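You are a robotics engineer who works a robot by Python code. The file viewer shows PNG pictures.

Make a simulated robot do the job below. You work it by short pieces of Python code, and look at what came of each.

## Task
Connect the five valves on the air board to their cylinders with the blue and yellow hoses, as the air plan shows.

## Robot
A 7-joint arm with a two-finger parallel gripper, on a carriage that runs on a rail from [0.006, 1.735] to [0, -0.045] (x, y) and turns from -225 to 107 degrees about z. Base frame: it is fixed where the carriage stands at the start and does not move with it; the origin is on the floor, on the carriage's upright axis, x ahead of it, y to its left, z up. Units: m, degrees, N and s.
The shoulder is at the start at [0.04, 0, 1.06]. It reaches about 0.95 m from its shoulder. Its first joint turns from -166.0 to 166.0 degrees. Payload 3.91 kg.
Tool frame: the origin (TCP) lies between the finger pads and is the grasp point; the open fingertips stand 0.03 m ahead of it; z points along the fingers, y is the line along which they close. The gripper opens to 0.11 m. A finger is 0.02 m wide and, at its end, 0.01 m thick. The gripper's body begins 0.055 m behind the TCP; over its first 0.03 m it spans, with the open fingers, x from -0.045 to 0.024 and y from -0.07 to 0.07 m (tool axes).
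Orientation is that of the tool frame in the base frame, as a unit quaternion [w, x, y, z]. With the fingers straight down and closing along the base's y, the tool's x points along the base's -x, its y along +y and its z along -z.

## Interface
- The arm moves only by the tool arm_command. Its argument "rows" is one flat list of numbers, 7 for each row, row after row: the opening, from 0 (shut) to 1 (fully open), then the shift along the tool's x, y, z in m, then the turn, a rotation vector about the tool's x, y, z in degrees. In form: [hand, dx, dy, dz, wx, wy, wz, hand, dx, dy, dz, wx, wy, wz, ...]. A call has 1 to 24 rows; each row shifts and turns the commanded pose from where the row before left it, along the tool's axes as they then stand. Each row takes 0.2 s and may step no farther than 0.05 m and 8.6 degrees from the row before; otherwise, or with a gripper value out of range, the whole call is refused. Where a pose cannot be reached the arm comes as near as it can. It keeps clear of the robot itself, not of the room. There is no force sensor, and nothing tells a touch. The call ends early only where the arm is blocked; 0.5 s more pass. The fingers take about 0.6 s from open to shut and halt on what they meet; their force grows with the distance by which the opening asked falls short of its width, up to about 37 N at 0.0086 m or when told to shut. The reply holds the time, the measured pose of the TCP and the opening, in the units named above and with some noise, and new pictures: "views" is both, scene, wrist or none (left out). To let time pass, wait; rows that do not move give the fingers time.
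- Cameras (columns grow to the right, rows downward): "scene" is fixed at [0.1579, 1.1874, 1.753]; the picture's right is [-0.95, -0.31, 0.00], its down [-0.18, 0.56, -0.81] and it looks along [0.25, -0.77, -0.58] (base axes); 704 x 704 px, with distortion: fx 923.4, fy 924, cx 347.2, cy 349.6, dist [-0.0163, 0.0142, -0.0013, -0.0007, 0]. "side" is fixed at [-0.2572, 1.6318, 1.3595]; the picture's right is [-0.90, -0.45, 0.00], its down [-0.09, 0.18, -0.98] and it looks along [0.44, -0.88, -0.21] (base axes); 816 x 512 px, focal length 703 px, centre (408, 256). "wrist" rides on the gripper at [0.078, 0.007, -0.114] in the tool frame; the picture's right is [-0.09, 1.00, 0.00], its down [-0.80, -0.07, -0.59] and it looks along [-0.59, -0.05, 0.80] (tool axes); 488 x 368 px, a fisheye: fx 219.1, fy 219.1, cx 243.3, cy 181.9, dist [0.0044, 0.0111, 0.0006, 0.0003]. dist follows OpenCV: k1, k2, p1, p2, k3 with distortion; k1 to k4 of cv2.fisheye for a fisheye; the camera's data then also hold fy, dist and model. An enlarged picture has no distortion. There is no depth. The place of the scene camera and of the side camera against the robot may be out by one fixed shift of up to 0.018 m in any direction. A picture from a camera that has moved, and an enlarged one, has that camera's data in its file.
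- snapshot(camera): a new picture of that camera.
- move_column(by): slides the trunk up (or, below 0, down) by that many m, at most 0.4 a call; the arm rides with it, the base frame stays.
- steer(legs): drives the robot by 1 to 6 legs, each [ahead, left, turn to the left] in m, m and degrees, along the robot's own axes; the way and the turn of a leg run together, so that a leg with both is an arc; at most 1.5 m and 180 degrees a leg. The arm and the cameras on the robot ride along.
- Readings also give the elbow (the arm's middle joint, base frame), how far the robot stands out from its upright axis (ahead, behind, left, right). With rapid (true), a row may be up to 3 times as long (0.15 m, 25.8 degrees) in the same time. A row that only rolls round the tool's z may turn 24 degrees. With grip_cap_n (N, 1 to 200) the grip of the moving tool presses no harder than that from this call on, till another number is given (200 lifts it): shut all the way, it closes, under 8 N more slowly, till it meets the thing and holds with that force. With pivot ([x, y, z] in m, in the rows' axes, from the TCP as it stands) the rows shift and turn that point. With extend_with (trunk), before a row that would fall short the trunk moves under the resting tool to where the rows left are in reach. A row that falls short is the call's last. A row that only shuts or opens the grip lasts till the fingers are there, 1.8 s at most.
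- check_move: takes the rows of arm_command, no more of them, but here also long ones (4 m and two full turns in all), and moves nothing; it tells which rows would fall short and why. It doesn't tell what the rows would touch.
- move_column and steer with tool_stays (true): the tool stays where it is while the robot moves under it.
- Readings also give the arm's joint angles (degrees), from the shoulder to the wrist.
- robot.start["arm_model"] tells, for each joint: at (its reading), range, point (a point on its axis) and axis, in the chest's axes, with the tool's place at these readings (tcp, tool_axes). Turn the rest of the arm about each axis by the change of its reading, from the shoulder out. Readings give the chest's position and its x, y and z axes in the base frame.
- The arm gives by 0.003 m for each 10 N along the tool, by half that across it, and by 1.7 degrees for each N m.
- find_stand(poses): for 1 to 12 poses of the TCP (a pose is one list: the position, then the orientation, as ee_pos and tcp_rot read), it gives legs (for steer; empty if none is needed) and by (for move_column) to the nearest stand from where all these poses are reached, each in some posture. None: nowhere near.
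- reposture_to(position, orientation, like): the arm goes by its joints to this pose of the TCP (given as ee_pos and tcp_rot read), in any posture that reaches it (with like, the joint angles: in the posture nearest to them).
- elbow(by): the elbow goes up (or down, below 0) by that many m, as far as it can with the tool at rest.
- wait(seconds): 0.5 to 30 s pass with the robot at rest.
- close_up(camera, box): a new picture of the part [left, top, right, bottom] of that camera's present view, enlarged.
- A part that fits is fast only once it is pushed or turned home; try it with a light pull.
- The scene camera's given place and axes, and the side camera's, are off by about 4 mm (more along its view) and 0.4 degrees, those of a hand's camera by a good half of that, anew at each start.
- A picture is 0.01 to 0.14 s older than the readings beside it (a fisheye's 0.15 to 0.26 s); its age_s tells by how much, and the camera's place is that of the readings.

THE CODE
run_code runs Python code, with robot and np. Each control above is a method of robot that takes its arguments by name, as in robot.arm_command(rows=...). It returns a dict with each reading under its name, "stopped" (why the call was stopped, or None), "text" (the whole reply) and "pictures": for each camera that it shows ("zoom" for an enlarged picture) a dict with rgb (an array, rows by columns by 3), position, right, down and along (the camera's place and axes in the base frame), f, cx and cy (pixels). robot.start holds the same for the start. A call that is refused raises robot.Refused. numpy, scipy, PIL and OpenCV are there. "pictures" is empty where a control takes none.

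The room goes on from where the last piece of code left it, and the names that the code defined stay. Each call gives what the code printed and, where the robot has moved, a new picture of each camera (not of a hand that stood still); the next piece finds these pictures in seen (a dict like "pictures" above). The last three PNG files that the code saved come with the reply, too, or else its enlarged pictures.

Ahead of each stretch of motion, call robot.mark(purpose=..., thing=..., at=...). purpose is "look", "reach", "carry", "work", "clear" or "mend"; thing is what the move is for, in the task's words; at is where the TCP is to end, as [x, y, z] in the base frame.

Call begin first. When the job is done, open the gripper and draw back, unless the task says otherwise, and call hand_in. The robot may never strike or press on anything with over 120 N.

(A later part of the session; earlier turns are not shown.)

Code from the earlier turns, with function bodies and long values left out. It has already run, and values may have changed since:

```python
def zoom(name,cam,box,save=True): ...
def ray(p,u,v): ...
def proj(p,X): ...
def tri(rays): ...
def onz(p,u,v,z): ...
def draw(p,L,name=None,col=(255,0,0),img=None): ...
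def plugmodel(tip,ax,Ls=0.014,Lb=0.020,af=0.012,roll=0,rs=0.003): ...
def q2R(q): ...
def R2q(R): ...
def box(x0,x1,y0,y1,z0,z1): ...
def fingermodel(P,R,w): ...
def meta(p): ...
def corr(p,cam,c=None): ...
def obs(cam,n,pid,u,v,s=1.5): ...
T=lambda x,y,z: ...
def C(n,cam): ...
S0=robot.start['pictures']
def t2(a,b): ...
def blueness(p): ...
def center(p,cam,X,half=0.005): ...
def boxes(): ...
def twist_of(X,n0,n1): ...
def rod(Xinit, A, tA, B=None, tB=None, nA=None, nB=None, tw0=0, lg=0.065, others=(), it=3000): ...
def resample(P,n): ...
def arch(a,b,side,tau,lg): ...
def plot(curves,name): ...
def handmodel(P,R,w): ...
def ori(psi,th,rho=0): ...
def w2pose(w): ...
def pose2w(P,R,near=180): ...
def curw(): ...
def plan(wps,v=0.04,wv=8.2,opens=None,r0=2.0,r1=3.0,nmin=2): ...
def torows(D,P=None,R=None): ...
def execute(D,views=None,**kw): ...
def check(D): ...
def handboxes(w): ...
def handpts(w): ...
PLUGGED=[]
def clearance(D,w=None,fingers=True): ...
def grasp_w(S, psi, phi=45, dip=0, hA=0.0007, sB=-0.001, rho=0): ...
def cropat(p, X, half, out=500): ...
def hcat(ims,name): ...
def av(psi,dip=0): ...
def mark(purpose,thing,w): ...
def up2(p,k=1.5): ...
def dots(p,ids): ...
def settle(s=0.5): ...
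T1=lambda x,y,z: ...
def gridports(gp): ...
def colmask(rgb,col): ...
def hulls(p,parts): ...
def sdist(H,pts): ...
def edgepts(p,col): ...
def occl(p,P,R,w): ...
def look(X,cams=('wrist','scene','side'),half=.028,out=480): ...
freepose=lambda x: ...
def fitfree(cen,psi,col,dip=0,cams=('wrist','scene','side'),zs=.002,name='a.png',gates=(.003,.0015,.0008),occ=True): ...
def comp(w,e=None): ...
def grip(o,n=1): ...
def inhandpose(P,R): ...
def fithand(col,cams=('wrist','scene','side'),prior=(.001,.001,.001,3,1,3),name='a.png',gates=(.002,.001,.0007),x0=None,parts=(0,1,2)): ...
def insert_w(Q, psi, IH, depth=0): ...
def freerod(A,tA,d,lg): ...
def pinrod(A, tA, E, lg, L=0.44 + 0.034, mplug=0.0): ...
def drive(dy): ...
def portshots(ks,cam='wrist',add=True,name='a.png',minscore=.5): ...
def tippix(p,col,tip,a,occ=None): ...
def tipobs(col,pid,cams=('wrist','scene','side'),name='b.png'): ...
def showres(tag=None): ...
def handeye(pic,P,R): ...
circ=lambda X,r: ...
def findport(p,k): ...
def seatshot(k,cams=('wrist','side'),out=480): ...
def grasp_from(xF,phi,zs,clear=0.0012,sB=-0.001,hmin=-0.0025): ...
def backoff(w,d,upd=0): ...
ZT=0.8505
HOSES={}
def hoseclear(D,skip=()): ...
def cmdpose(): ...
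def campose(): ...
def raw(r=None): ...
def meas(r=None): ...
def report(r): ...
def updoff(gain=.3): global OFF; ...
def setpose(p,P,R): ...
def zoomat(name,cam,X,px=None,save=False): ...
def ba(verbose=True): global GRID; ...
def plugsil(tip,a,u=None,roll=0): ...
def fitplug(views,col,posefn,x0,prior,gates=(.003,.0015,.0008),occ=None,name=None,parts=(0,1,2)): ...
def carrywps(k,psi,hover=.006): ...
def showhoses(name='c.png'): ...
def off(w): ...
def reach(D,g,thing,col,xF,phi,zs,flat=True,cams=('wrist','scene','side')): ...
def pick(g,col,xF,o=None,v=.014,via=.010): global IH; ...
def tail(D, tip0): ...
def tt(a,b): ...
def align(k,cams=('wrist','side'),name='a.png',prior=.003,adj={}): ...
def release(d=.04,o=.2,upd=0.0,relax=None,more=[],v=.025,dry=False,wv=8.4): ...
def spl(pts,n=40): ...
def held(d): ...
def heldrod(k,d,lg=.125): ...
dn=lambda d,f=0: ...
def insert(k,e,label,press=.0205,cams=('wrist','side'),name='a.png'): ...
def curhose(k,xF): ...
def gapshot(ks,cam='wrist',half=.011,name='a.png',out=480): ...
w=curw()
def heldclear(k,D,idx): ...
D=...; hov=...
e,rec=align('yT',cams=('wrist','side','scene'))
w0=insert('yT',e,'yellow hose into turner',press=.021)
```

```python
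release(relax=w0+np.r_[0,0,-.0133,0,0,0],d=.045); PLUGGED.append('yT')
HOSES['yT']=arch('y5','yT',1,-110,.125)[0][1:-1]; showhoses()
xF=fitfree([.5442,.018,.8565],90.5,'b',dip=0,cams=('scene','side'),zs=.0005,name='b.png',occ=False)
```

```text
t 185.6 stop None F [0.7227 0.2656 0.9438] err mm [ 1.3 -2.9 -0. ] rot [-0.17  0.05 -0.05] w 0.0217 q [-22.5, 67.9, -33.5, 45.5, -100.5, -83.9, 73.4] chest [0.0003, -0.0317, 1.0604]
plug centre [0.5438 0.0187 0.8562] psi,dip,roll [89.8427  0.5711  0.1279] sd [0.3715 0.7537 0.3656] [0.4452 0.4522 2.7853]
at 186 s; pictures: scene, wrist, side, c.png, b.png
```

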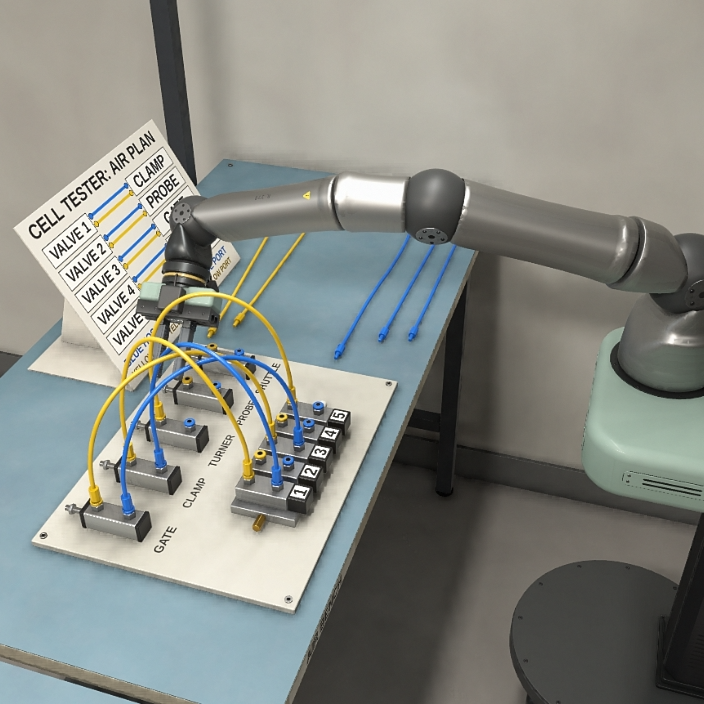

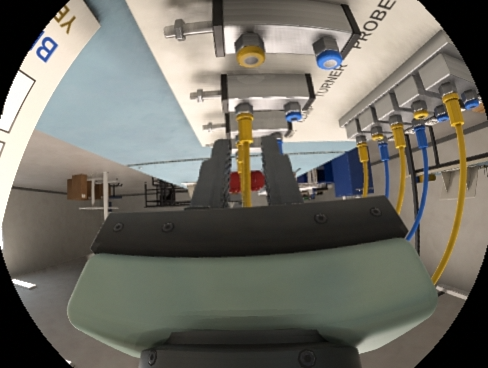

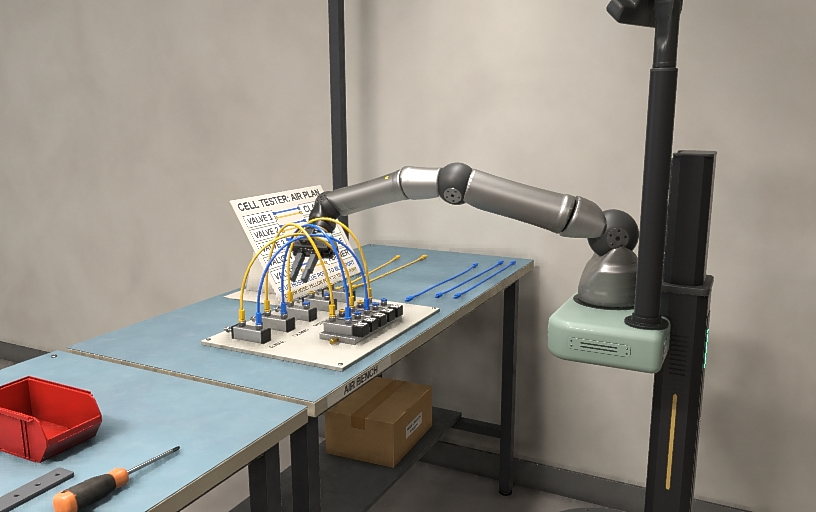

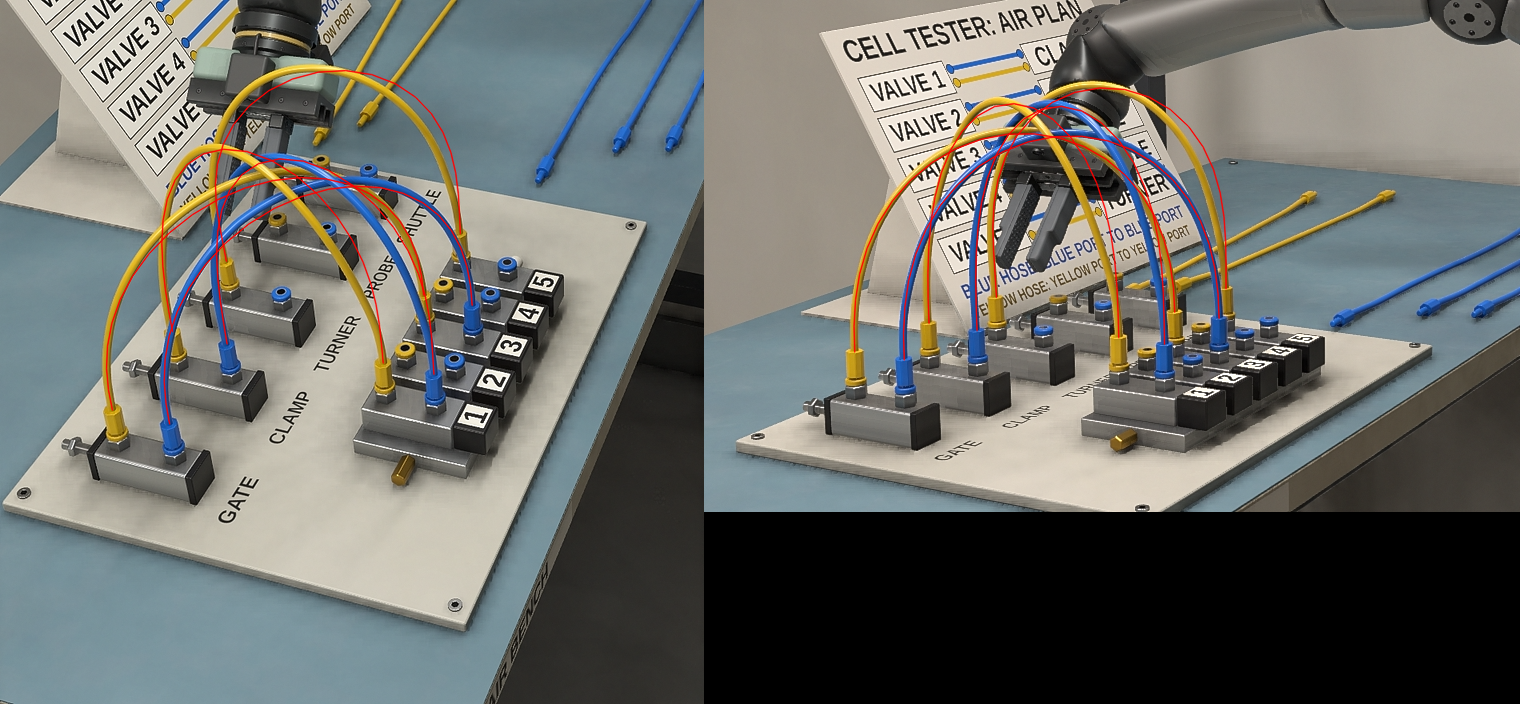

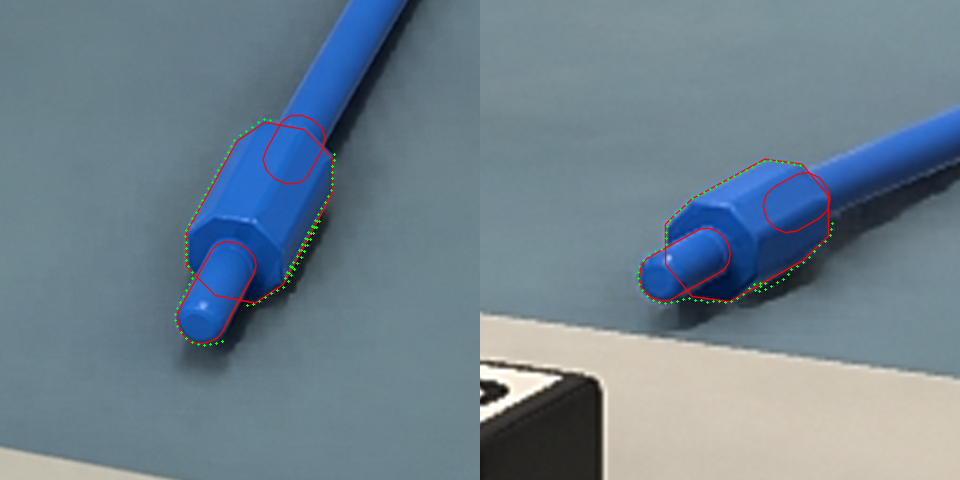

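```python
HOSES['yT']=arch('y5','yT',1,-215,.125)[0][1:-1]; showhoses()
xF[4]=0;xF[2]=ZT+.006
g=grasp_from(xF,47,ZT,clear=.0008); pre=backoff(g,.012,.02); pre[3]+=14; print(g)
w=curw()
wps=[[.715,.21,.975,258,-41,0],[.675,.135,.995,220,-22,0],[.61,.07,.985,170,6,0],[.555,.025,.93,125,33,0],pre]
D=plan(wps,v=.04,wv=8.5,r0=1.5,r1=2); print(len(D),check(D),clearance(D),hoseclear(D)); print(D.round(3))
```

```text
hA 0.8
[ 0.5438  0.0204  0.8581 89.8427 43.      0.    ]
25 would fall short: row 17, 18, 19, 20, 21, 22, 23, 24 (row 17: joint 6, 7 at its end (1 is at the shoulder); short by 0.004 m and 3.0 degrees; another posture of the arm reaches the last pose; with extend_with the robot looks for a place from which the rows are in reach) {'fingers': (29.6, 24), 'body': (71.5, 24), 'cam': (71.0, 0)} {'yTf': (37, 0)}
[[  0.721   0.258   0.95  272.106 -46.702  -0.381   0.2  ]
 [  0.718   0.232   0.965 265.14  -43.993  -0.125   0.2  ]
 [  0.715   0.209   0.975 257.524 -40.79    0.      0.2  ]
 [  0.709   0.19    0.982 249.939 -37.317   0.      0.2  ]
 [  0.702   0.174   0.987 242.441 -33.662   0.      0.2  ]
 [  0.693   0.16    0.991 235.006 -29.878   0.      0.2  ]
 [  0.684   0.147   0.994 227.613 -26.016   0.      0.2  ]
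 [  0.675   0.135   0.995 220.234 -22.124   0.      0.2  ]
 [  0.666   0.124   0.995 212.873 -18.199   0.      0.2  ]
 [  0.657   0.114   0.994 205.549 -14.207   0.      0.2  ]
 [  0.648   0.104   0.993 198.255 -10.158   0.      0.2  ]
 [  0.638   0.095   0.991 190.988  -6.062   0.      0.2  ]
 [  0.628   0.086   0.989 183.742  -1.929   0.      0.2  ]
 [  0.618   0.077   0.987 176.512   2.232   0.      0.2  ]
 [  0.609   0.069   0.985 169.292   6.412   0.      0.2  ]
 [  0.6     0.061   0.981 162.137  10.699   0.      0.2  ]
 [  0.59    0.053   0.974 155.05   15.1     0.      0.2  ]
 [  0.58    0.046   0.965 147.984  19.534   0.      0.2  ]
 [  0.571   0.039   0.955 140.891  23.924   0.      0.2  ]
 [  0.563   0.032   0.944 133.722  28.189   0.      0.2  ]
 [  0.556   0.026   0.932 126.432  32.244   0.      0.2  ]
 [  0.551   0.021   0.919 119.001  36.032   0.      0.2  ]
 [  0.547   0.016   0.904 111.46   39.6     0.      0.2  ]
 [  0.544   0.013   0.891 105.753  42.163   0.      0.2  ]
 [  0.544   0.012   0.887 103.843  43.      0.      0.2  ]]
at 186 s; pictures: scene, wrist, side, c.png
```

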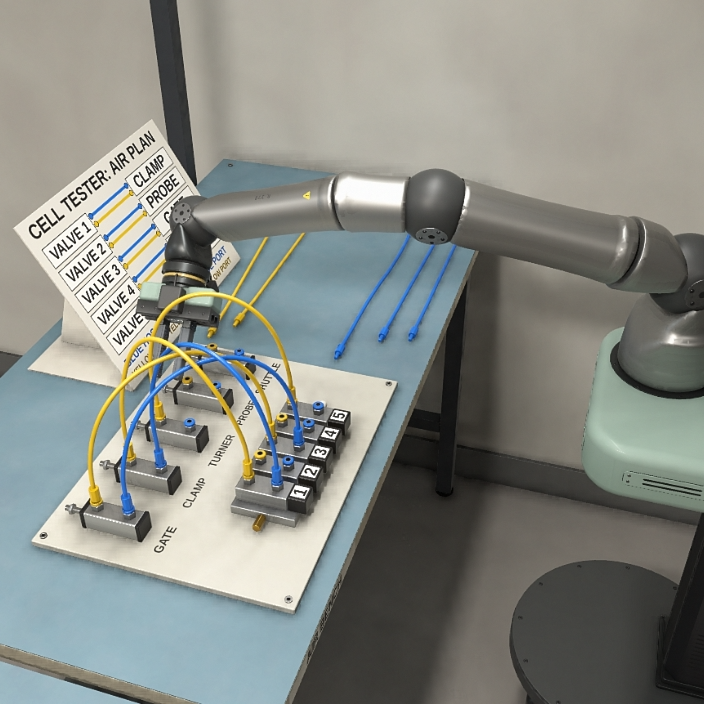

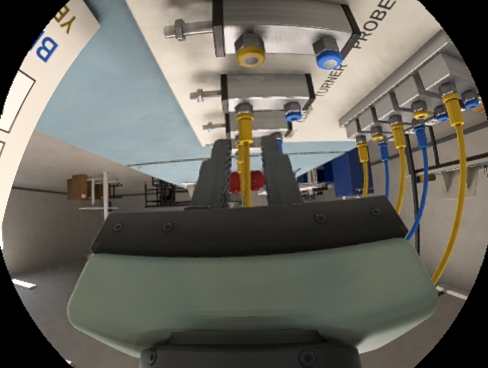

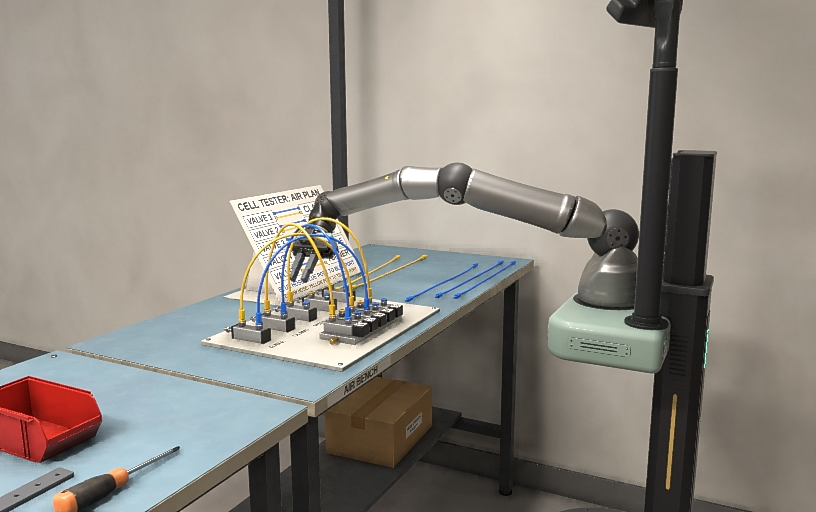

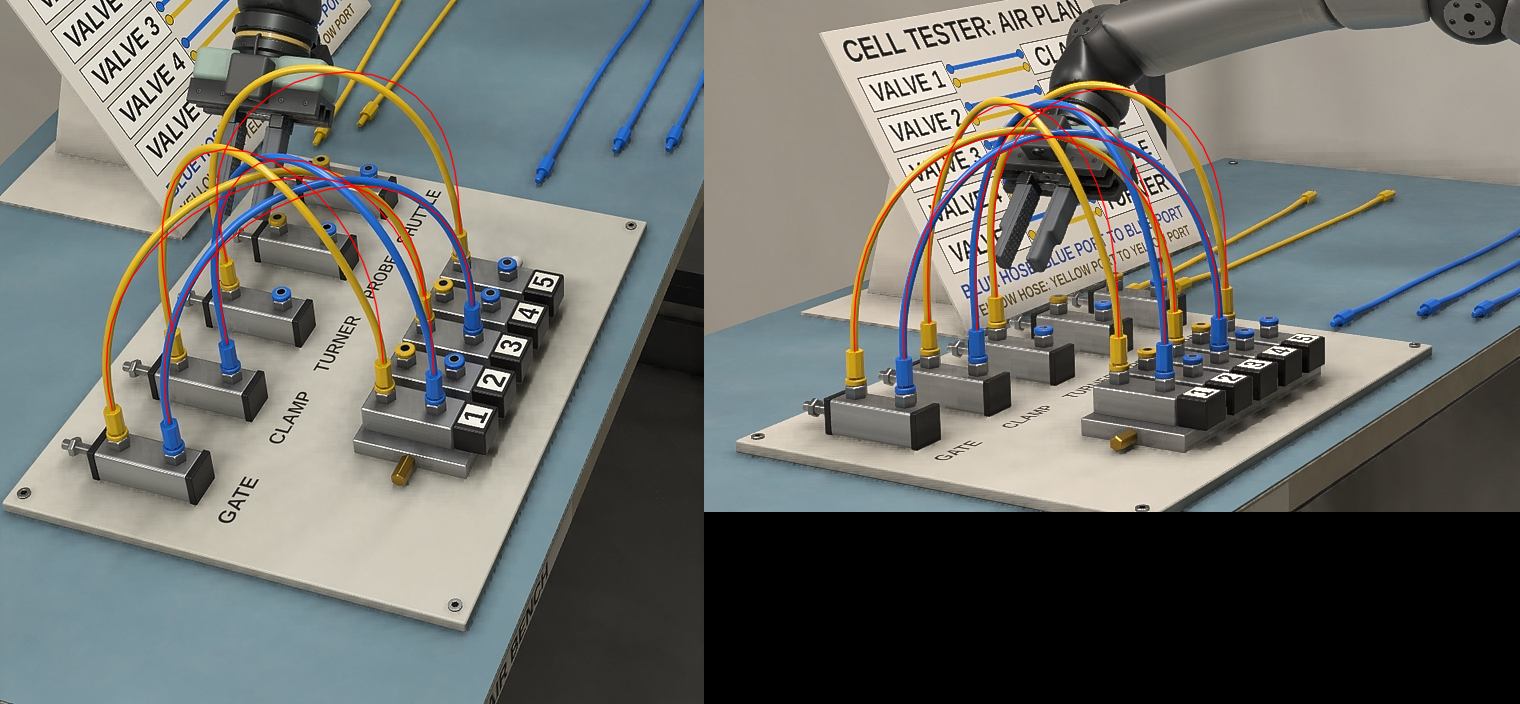

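```python
AM=robot.start['arm_model']; print(AM)
cands={
 'a':[[.712,.21,.975,258,-46,0],[.66,.13,.99,220,-46,0],[.60,.085,.985,183,-42,0],[.565,.05,.965,145,-8,0],[.548,.022,.92,118,28,0],pre],
 'b':[[.712,.21,.975,258,-46,0],[.66,.13,.99,220,-42,0],[.60,.085,.985,180,-30,0],[.565,.05,.965,145,0,0],[.548,.022,.92,118,30,0],pre],
 'c':[[.712,.21,.975,258,-45,0],[.66,.13,.99,220,-36,0],[.60,.085,.985,178,-18,0],[.565,.05,.965,143,8,0],[.548,.022,.92,118,32,0],pre],
 'd':[[.712,.21,.975,258,-48,0],[.66,.13,.99,220,-54,0],[.60,.085,.985,180,-55,0],[.565,.05,.965,140,-20,0],[.548,.022,.92,115,25,0],pre],
}
for k,wps in cands.items():
    D=plan(wps,v=.04,wv=8.5,r0=1.5,r1=2); print(k,len(D),check(D),clearance(D),hoseclear(D))
```

```text
{'at': [60.96, 4.93, -1.96, 102.12, 0.17, 72.95, -62.96], 'range': [[-164.0, 164.0], [-84.0, 118.0], [-147.0, 147.0], [2.0, 147.0], [-164.0, 164.0], [-115.0, 115.0], [-172.0, 172.0]], 'point': [[0.04, 0.0, -0.16], [0.04, 0.0, 0.0], [0.0448, -0.0086, 0.1136], [0.073, -0.0621, 0.3753], [0.1282, -0.17, 0.3777], [0.2346, -0.3785, 0.3059], [0.2346, -0.3785, 0.2359]], 'axis': [[0.0, 0.0, -1.0], [0.8743, 0.4855, 0.0], [0.0418, -0.0752, 0.9963], [0.8903, 0.4554, -0.0029], [0.4346, -0.8515, -0.2933], [0.8907, 0.4546, 0.0], [-0.0001, 0.0001, -1.0]], 'slides': [False, False, False, False, False, False, False], 'tcp': [0.2346, -0.3785, 0.1009], 'tool_axes': [[-1.0, -0.0001, 0.0001], [-0.0001, 1.0, 0.0001], [-0.0001, 0.0001, -1.0]]}
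a 27 every row is in reach {'fingers': (29.6, 26), 'body': (71.5, 26), 'cam': (70.1, 0)} {'yTf': (38, 0)}
b 26 would fall short: row 18, 19, 20, 21, 22, 23, 24 (row 18: joint 7 at its end (1 is at the shoulder); short by 0.011 m and 8.0 degrees; another posture of the arm reaches the last pose; with extend_with the robot looks for a place from which the rows are in reach) {'fingers': (29.6, 25), 'body': (71.5, 25), 'cam': (70.0, 0)} {'yTf': (38, 0)}
c 26 would fall short: row 18, 19, 20, 21, 22, 23, 24 (row 18: joint 6, 7 at its end (1 is at the shoulder); short by 0.006 m and 6.0 degrees; another posture of the arm reaches the last pose; with extend_with the robot looks for a place from which the rows are in reach) {'fingers': (29.6, 25), 'body': (71.5, 25), 'cam': (69.9, 0)} {'yTf': (37, 0)}
d 28 every row is in reach {'fingers': (29.6, 27), 'body': (71.5, 27), 'cam': (69.4, 0)} {'yTf': (38, 0)}
at 186 s; pictures: scene, wrist, side
```

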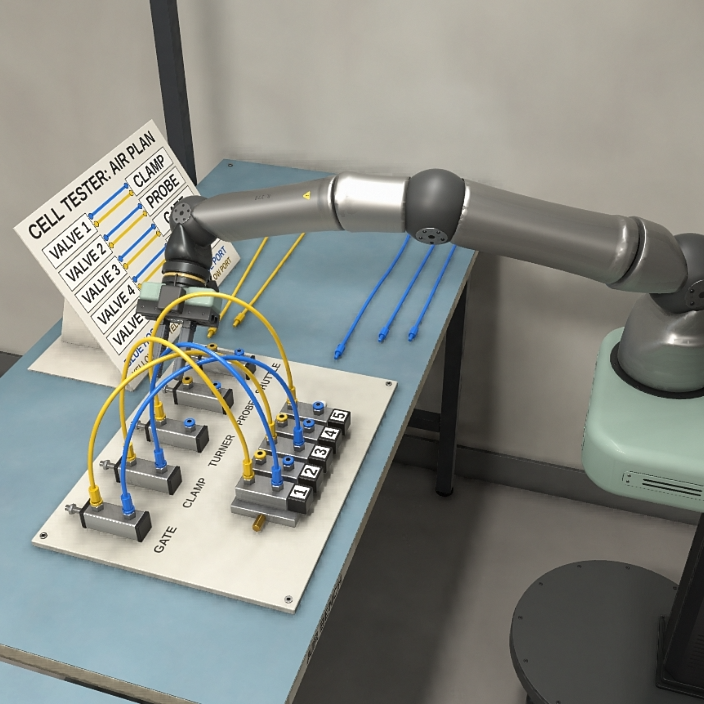

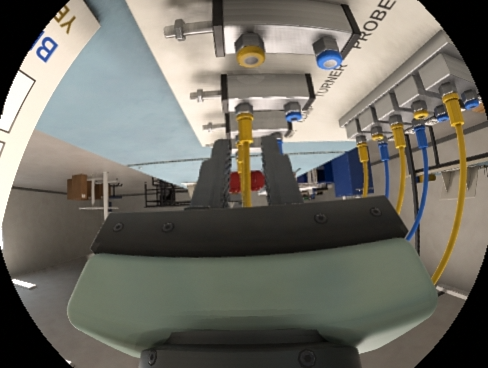

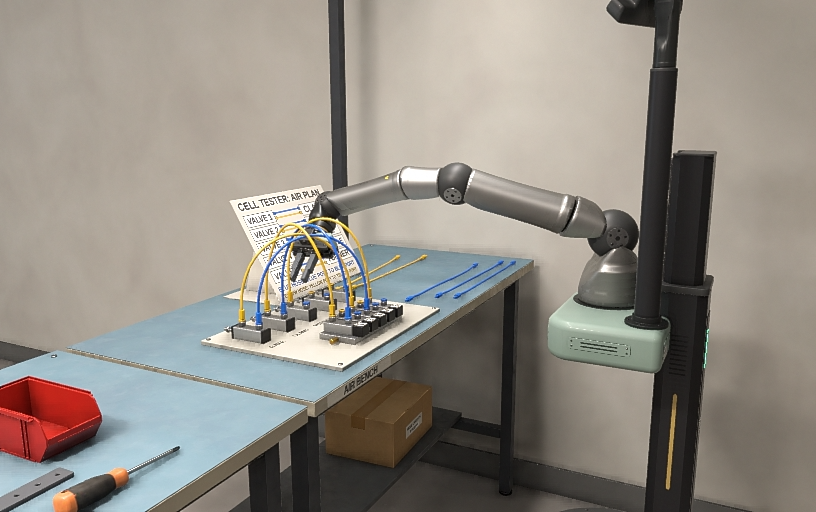

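```python
pre=backoff(g,.012,.034)+np.r_[.002,.002,0,27,-22,0]
wps=[[.712,.21,.975,258,-46,0],[.66,.13,.99,220,-48,0],[.60,.085,.985,182,-45,0],[.565,.048,.955,145,-12,0],pre]
D=plan(wps,v=.04,wv=8.55,r0=1.2,r1=1.6); print(len(D),check(D),clearance(D),hoseclear(D)); print(D.round(3))
rows=torows(D); print(np.linalg.norm(rows[:,4:],axis=1).max())
```

```text
24 every row is in reach {'fingers': (46.8, 23), 'body': (94.7, 0), 'cam': (72.9, 0)} {}
[[  0.72    0.255   0.952 271.326 -47.171  -0.349   0.2  ]
 [  0.716   0.227   0.968 263.438 -46.239  -0.075   0.2  ]
 [  0.71    0.203   0.977 255.216 -46.031   0.      0.2  ]
 [  0.7     0.182   0.982 246.943 -46.41    0.      0.2  ]
 [  0.689   0.164   0.986 238.684 -47.025   0.      0.2  ]
 [  0.676   0.147   0.989 230.424 -47.631   0.      0.2  ]
 [  0.663   0.133   0.99  222.15  -47.982   0.      0.2  ]
 [  0.651   0.121   0.99  213.868 -47.908   0.      0.2  ]
 [  0.637   0.111   0.989 205.595 -47.526   0.      0.2  ]
 [  0.623   0.101   0.988 197.337 -46.887   0.      0.2  ]
 [  0.61    0.093   0.987 189.103 -45.998   0.      0.2  ]
 [  0.599   0.084   0.985 180.911 -44.794   0.      0.2  ]
 [  0.59    0.076   0.982 173.337 -41.546   0.      0.2  ]
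 [  0.584   0.07    0.977 166.829 -36.441   0.      0.2  ]
 [  0.578   0.064   0.972 161.053 -30.509   0.      0.2  ]
 [  0.574   0.059   0.967 155.651 -24.231   0.      0.2  ]
 [  0.569   0.054   0.961 150.324 -17.889   0.      0.2  ]
 [  0.565   0.048   0.955 144.761 -11.755   0.      0.2  ]
 [  0.56    0.041   0.947 139.065  -5.743   0.      0.2  ]
 [  0.556   0.035   0.938 133.527   0.415   0.      0.2  ]
 [  0.553   0.028   0.927 128.143   6.709   0.      0.2  ]
 [  0.549   0.022   0.916 122.915  13.132   0.      0.2  ]
 [  0.547   0.016   0.905 118.403  18.935   0.      0.2  ]
 [  0.546   0.014   0.901 116.843  21.      0.      0.2  ]]
8.282283965922668
at 186 s; pictures: scene, wrist, side
```

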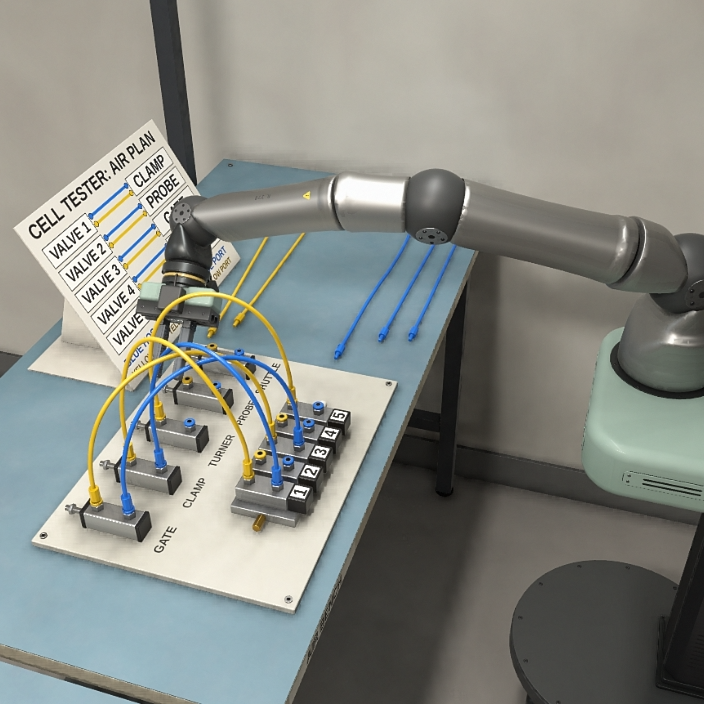

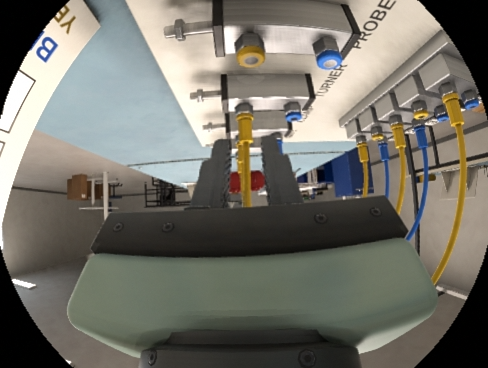

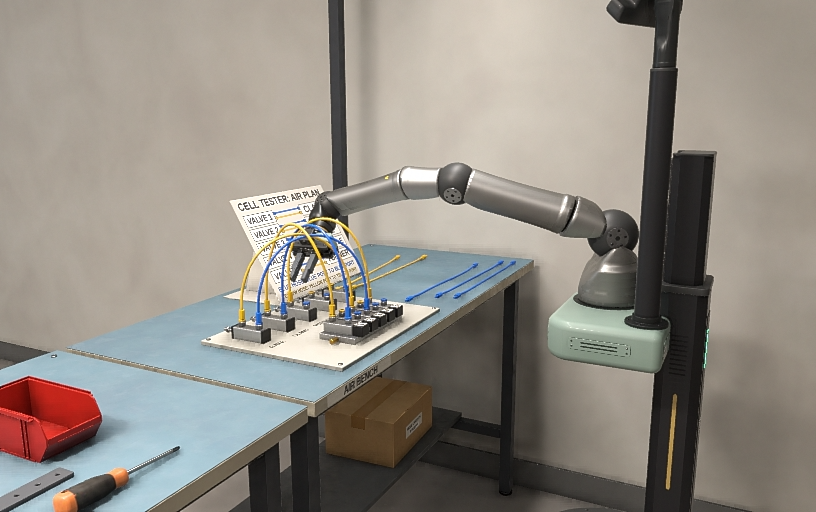

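```python
t=check(np.vstack([D,np.r_[backoff(g,.004,.007),.2],np.r_[g,.2]])); print(t)
if 'every row' in t:
    xF,g=reach(D,g,'blue hose','b',xF,47,ZT); print(g)
```

```text
every row is in reach
t 190.8 stop None F [0.547  0.0139 0.8992] err mm [ 1.3 -0.3 -1.7] rot [-0.04 -0.1  -0.32] w 0.0217 q [4.9, 37.1, 2.8, 96.7, 19.5, 58.2, 48.6] chest [0.0004, -0.0317, 1.0606]
t 191.3 stop None F [0.547  0.0138 0.8994] err mm [ 1.2 -0.3 -1.5] rot [-0.13 -0.07 -0.15] w 0.0217 q [4.8, 37.1, 2.8, 96.7, 19.5, 58.2, 48.7] chest [0.0003, -0.0317, 1.0606]
OFF [ 1.36 -0.73 -1.37] [-0.07 -0.11 -0.06] cam [ 1.6 -0.7 -1.6]
plug centre [0.5441 0.0175 0.8558] psi,dip,roll [90.4762  0.3108  0.0738] sd [0.2021 0.2828 0.2531] [0.2676 0.4291 2.011 ]
hA 0.8
[ 0.5441  0.0192  0.8581 90.4762 43.      0.    ]
at 191 s; pictures: scene, wrist, side, b.png
```

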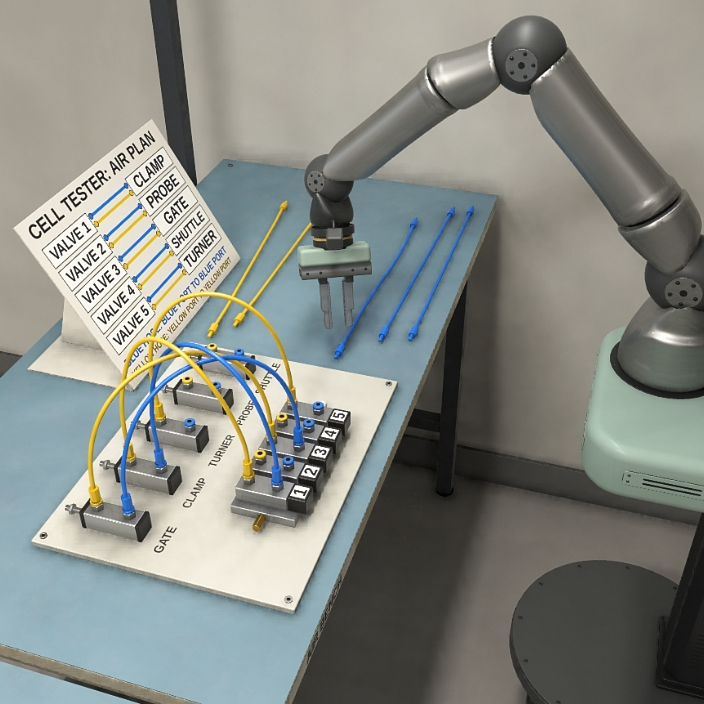

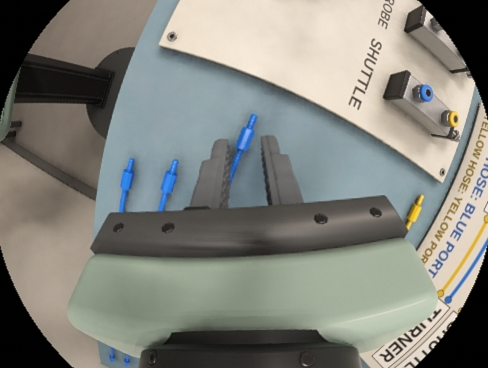

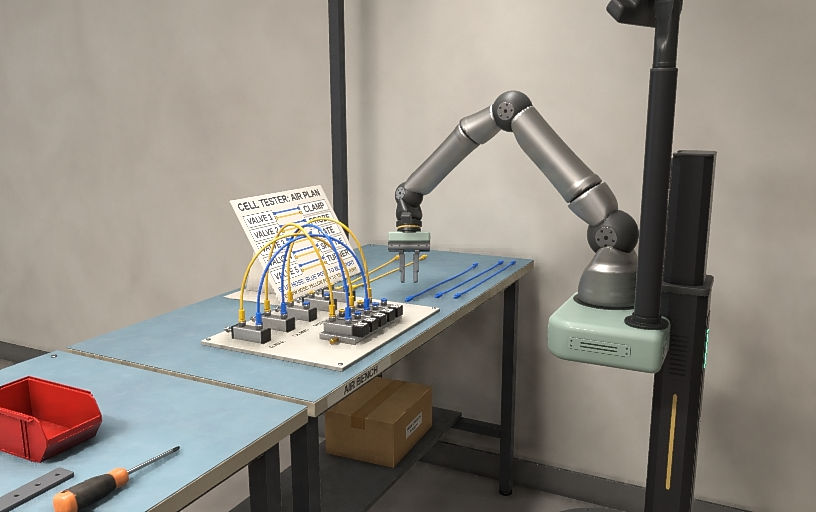

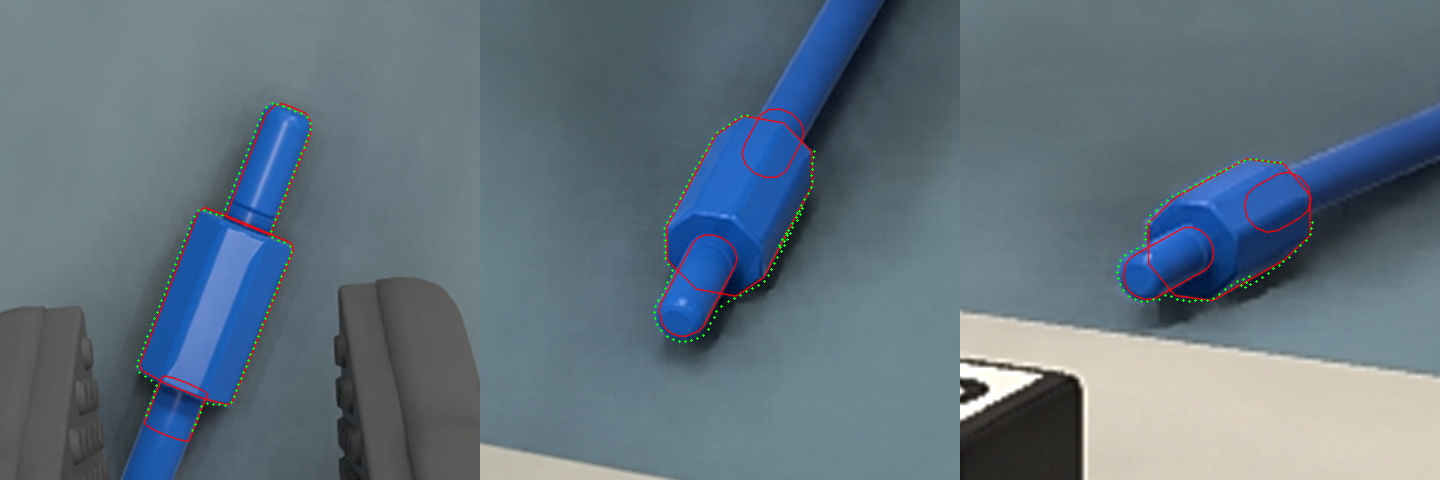

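```python
g[:3]-=av(g[3])*.0003; pick(g,'b',xF,via=.013)
w=curw()
far=onz(C(S0['scene'],'scene'),416,217,.856);print(far)
for psi in (180,190):
    hov=carrywps('b5',psi,hover=.007)
    wps=[w+np.r_[-.001,.003,.03,2,-6,0],[.535,.065,.95,120,12,0],[.518,.14,.98,157,-24,0],hov+np.r_[0.0,-.014,.028,-2,2,0],hov+np.r_[0,0,.015,0,0,0],hov]
    D=plan(wps,v=.035,wv=8.4)
    print(psi,len(D),check(D),clearance(D[3:]),hoseclear(D),tail(D,far[:2])[-1])
```

```text
t 193.6 stop None F [0.5442 0.0182 0.8572] err mm [ 1.5 -1.5 -2.3] rot [-0.26  0.01 -0.3 ] w 0.0105 q [19.2, 43.7, 9.4, 103.5, 45.5, 53.8, 43.5] chest [0.0003, -0.0317, 1.0606]
t 194.1 stop None F [0.5442 0.0182 0.8573] err mm [ 1.5 -1.5 -2.2] rot [-0.21  0.06 -0.19] w 0.0105 q [19.1, 43.7, 9.4, 103.5, 45.5, 53.8, 43.5] chest [0.0003, -0.0317, 1.0606]
OFF [ 1.45 -0.9  -1.4 ] [-0.1  -0.09 -0.09] cam [ 2.4 -1.9 -0.7]
expected [-1.9168 -0.1539 30.3358] [47.0984  0.      0.    ]
in hand [-1.4114 -0.1808 30.4252] [47.7789 -0.3821 -0.0131] sd [0.2719 0.0828 0.5096] [0.8513 0.2246 1.9958] tip [0.5437 0.042  0.8571] axis [-0.0134  0.9998  0.0119]
[ 0.538  -0.4658  0.856 ]
180 19 every row is in reach {'fingers': (24.3, 15), 'body': (90.5, 15), 'cam': (122.2, 15)} {'yTf': (33, 15)} [ 0.5291 -0.1754  0.0043]
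190 20 every row is in reach {'fingers': (24.2, 16), 'body': (95.0, 16), 'cam': (119.7, 16)} {'yTf': (32, 19)} [ 0.5291 -0.1757  0.0043]
at 194 s; pictures: scene, wrist, side, a.png
```

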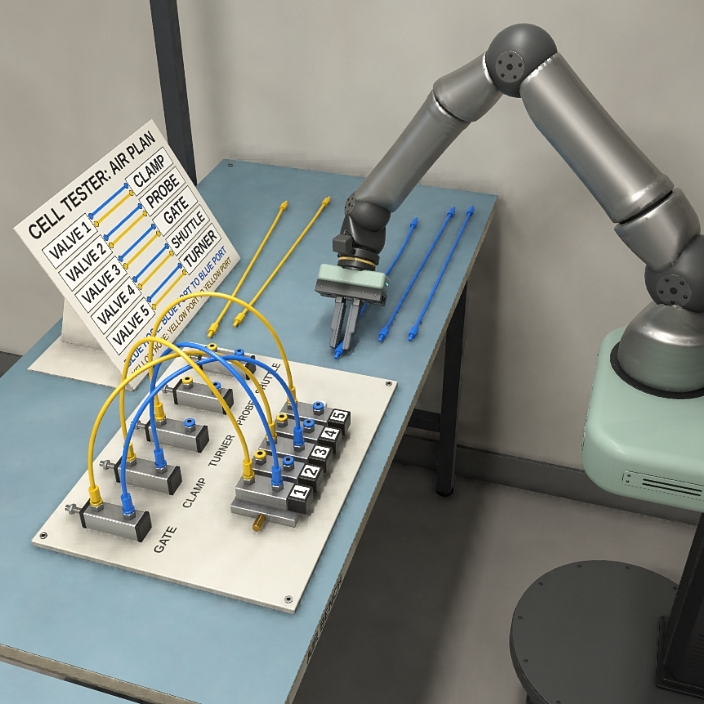

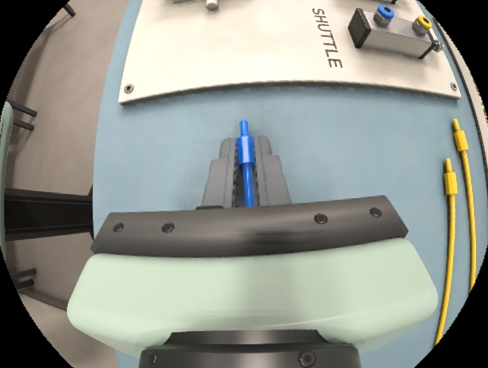

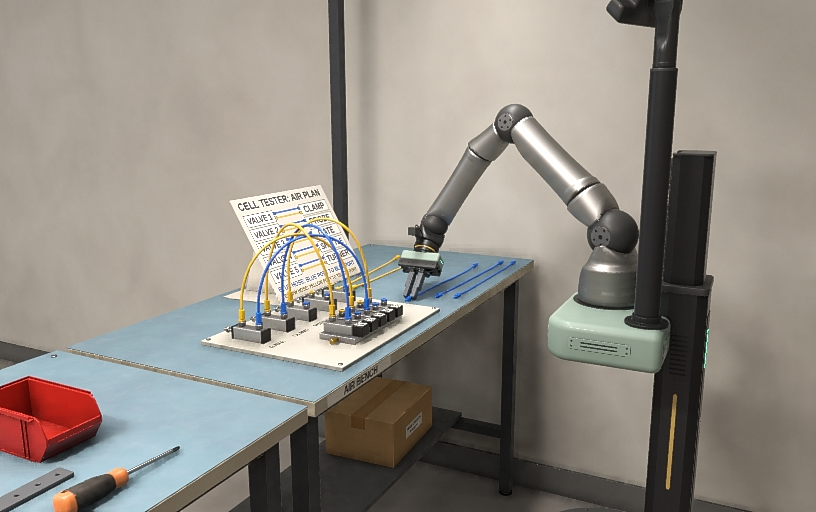

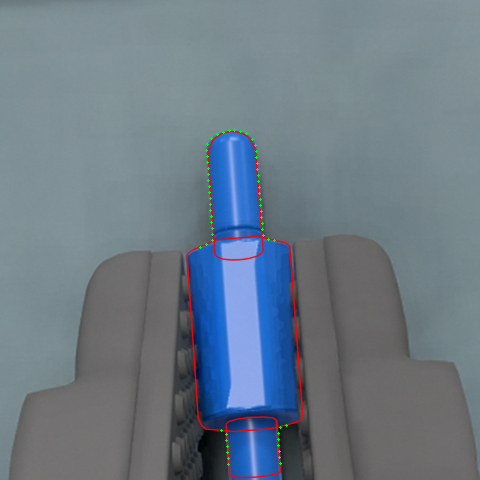

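```python
hov=carrywps('b5',178,hover=.007)
wps=[w+np.r_[-.001,.003,.03,2,-6,0],[.535,.065,.95,119,12,0],[.518,.14,.98,155,-24,0],hov+np.r_[0.0,-.014,.028,-2,2,0],hov+np.r_[0,0,.015,0,0,0],hov]
D=plan(wps,v=.035,wv=8.4); t=check(D); print(len(D),t,clearance(D[3:]),hoseclear(D))
assert 'every row' in t
mark('carry','blue hose',hov);execute(D);settle();updoff()
e,rec=align('b5',cams=('wrist','side'))
```

```text
19 every row is in reach {'fingers': (24.3, 15), 'body': (88.6, 15), 'cam': (121.9, 15)} {'yTf': (33, 15)}
t 198.4 stop None F [0.5084 0.2229 0.9395] err mm [ 1.8 -1.3 -2.3] rot [-0.16 -0.01  0.09] w 0.0105 q [-59.4, 24.8, -20.1, 127.6, -106.9, 24.7, 146.1] chest [0.0003, -0.0317, 1.0606]
t 198.9 stop None F [0.5084 0.223  0.9398] err mm [ 1.8 -1.2 -2. ] rot [-0.16 -0.01  0.09] w 0.0105 q [-59.5, 24.8, -20.2, 127.6, -106.8, 24.7, 146.0] chest [0.0003, -0.0317, 1.0606]
OFF [ 1.36 -0.98 -1.63] [-0.12 -0.08 -0.02] cam [ 0.3 -1.2 -2.3]
wrist port [0.31 1.06] 0.93 tip [ 0.25 -0.18] -0.09
side port [ 0.05 -0.45] 0.67 tip [-0.73  0.54] 0.03
predicted port-tip [ 0.0242  0.1755 -6.8071] measured [-0.8569  0.2207 -5.3285] sd [0.2198 0.1205 0.214 ] res [ 0.  -0.6  0.2  0.9]
at 199 s; pictures: scene, wrist, side, a.png
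```

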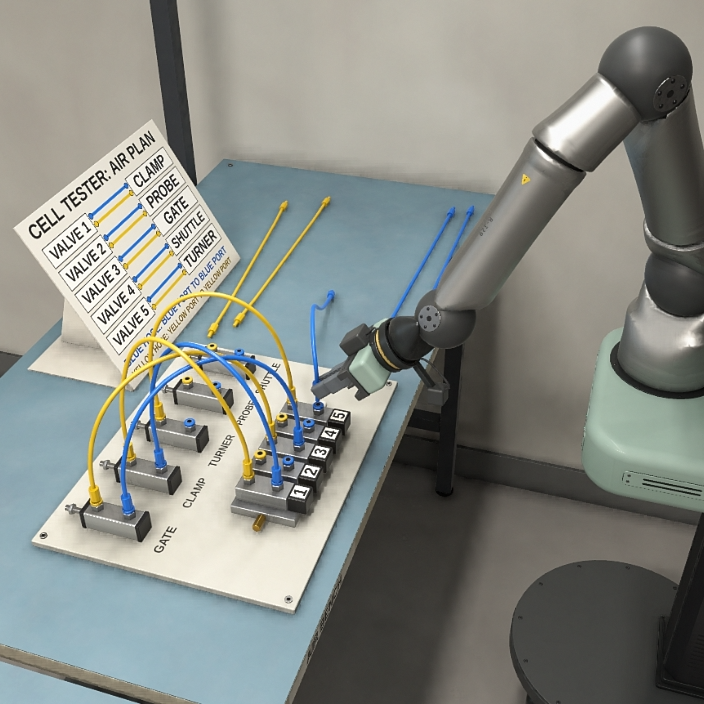

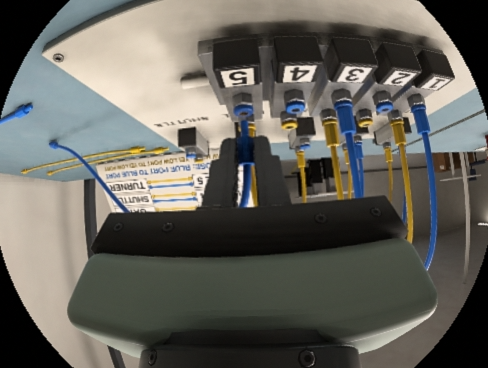

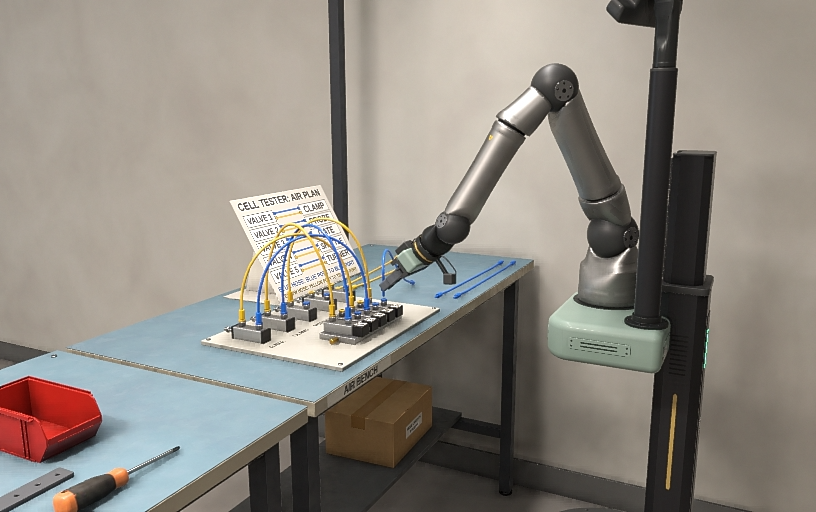

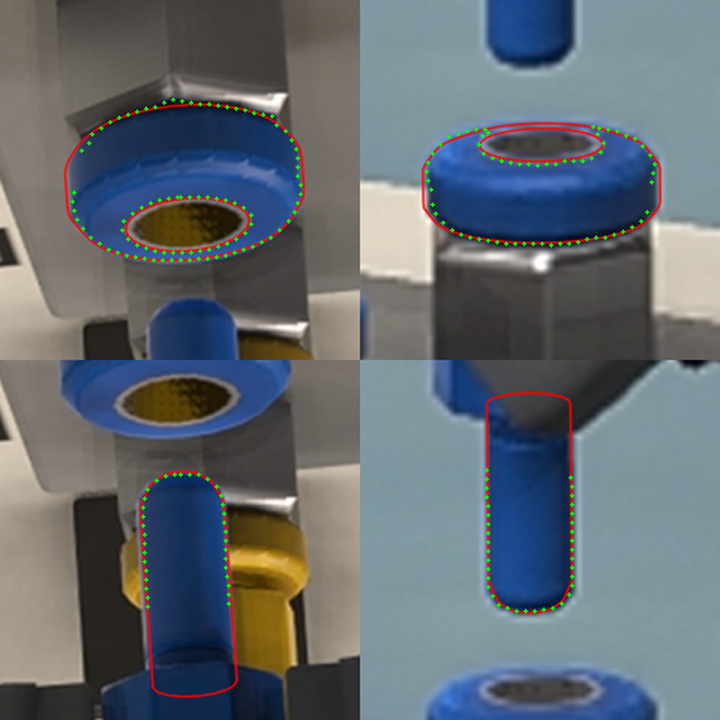

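```python
w0=insert('b5',e,'blue hose into valve 5',press=.021)
gapshot(['b5'],name='c.png')
```

```text
t 200.1 stop None F [0.5075 0.2241 0.9295] err mm [ 1.7 -0.3 -0. ] rot [-0.17 -0.52  0.09] w 0.0105 q [-58.7, 26.1, -19.0, 127.9, -110.2, 25.8, 150.1] chest [0.0, -0.0318, 1.0607]
t 201.7 stop None F [0.5072 0.224  0.9202] err mm [ 1.8 -0.4 -5.2] rot [-0.31  0.14  0.15] w 0.0105 q [-57.6, 27.2, -18.1, 127.8, -111.6, 25.8, 151.6] chest [0.0009, -0.0315, 1.0602]
t 202.2 stop None F [0.5073 0.2241 0.9203] err mm [ 1.9 -0.3 -5.1] rot [-0.31  0.14  0.15] w 0.0105 q [-57.7, 27.2, -18.1, 127.6, -111.2, 25.7, 151.2] chest [0.0008, -0.0316, 1.0605]
pull deflection mm -3.4
b5 collar bottom, collar rim, shoulder 1.3, shoulder 2.8, plug top [[226.0, 45.0], [230.0, 101.0], [236.0, 184.0], [238.0, 217.0], [267.0, 628.0]]
at 202 s; pictures: scene, wrist, side, a.png, c.png
```

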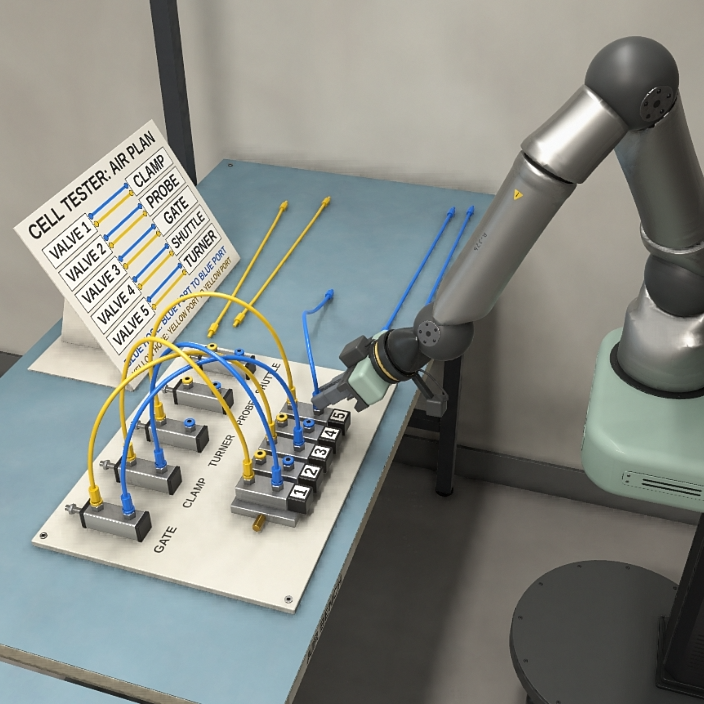

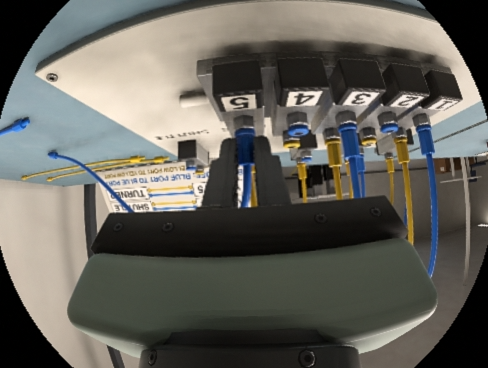

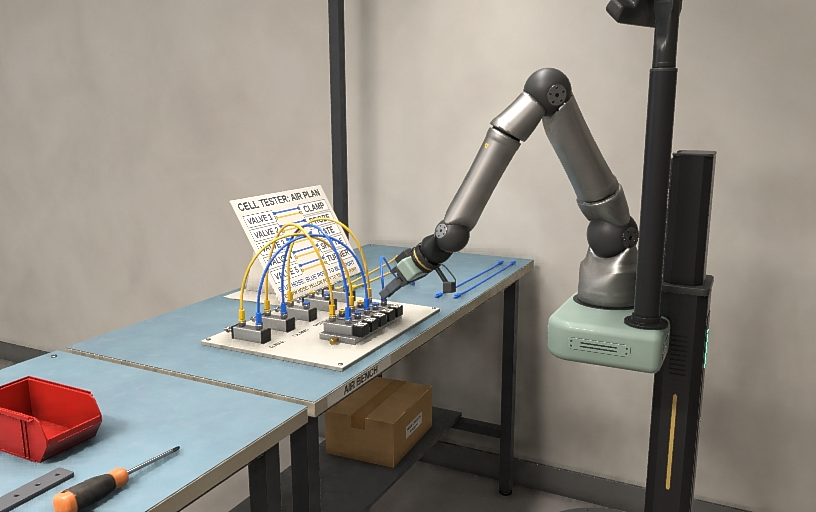

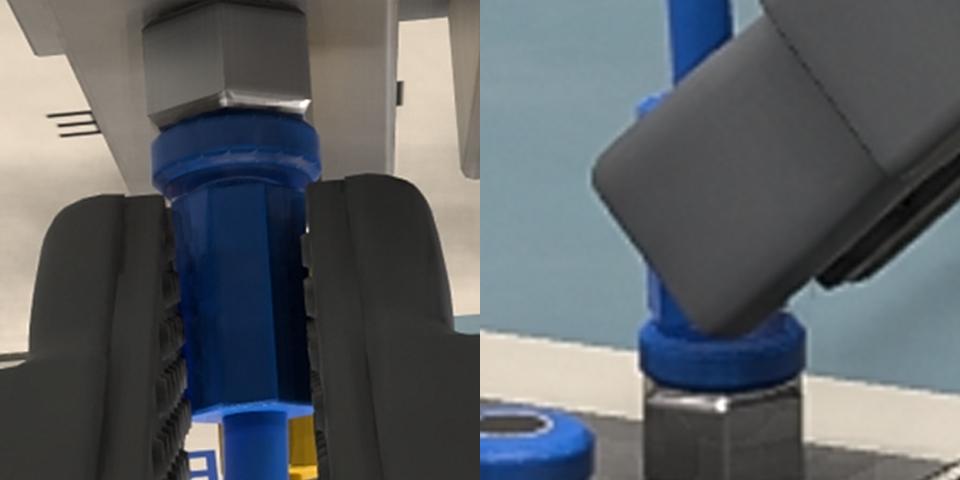

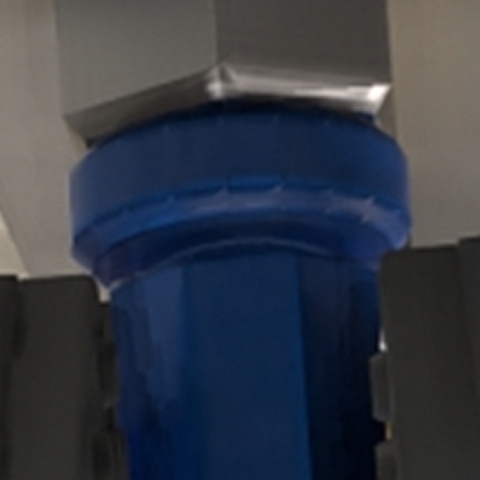

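```python
release(relax=w0+np.r_[0,0,-.0138,0,0,0],d=.04); PLUGGED.append('b5')
X=onz(C(S0['scene'],'scene'),329,295,.859);print(X)
xF=fitfree(X,272,'b',dip=15,cams=('scene','side'),zs=.003,name='b.png',occ=False,gates=(.005,.003,.0015,.0008))
```

```text
t 203.8 stop None F [0.4776 0.2247 0.9476] err mm [ 1.4 -0.5 -2. ] rot [-0.17 -0.26  0.09] w 0.0218 q [-61.1, 21.3, -17.9, 131.3, -103.9, 28.1, 145.0] chest [0.0004, -0.0316, 1.0606]
[ 0.6124 -0.1301  0.859 ]
plug centre [ 0.6131 -0.1332  0.8581] psi,dip,roll [276.4666  12.867   -2.0315] sd [0.4823 1.0559 0.5238] [0.4052 0.4043 2.1579]
at 204 s; pictures: scene, wrist, side, b.png
```

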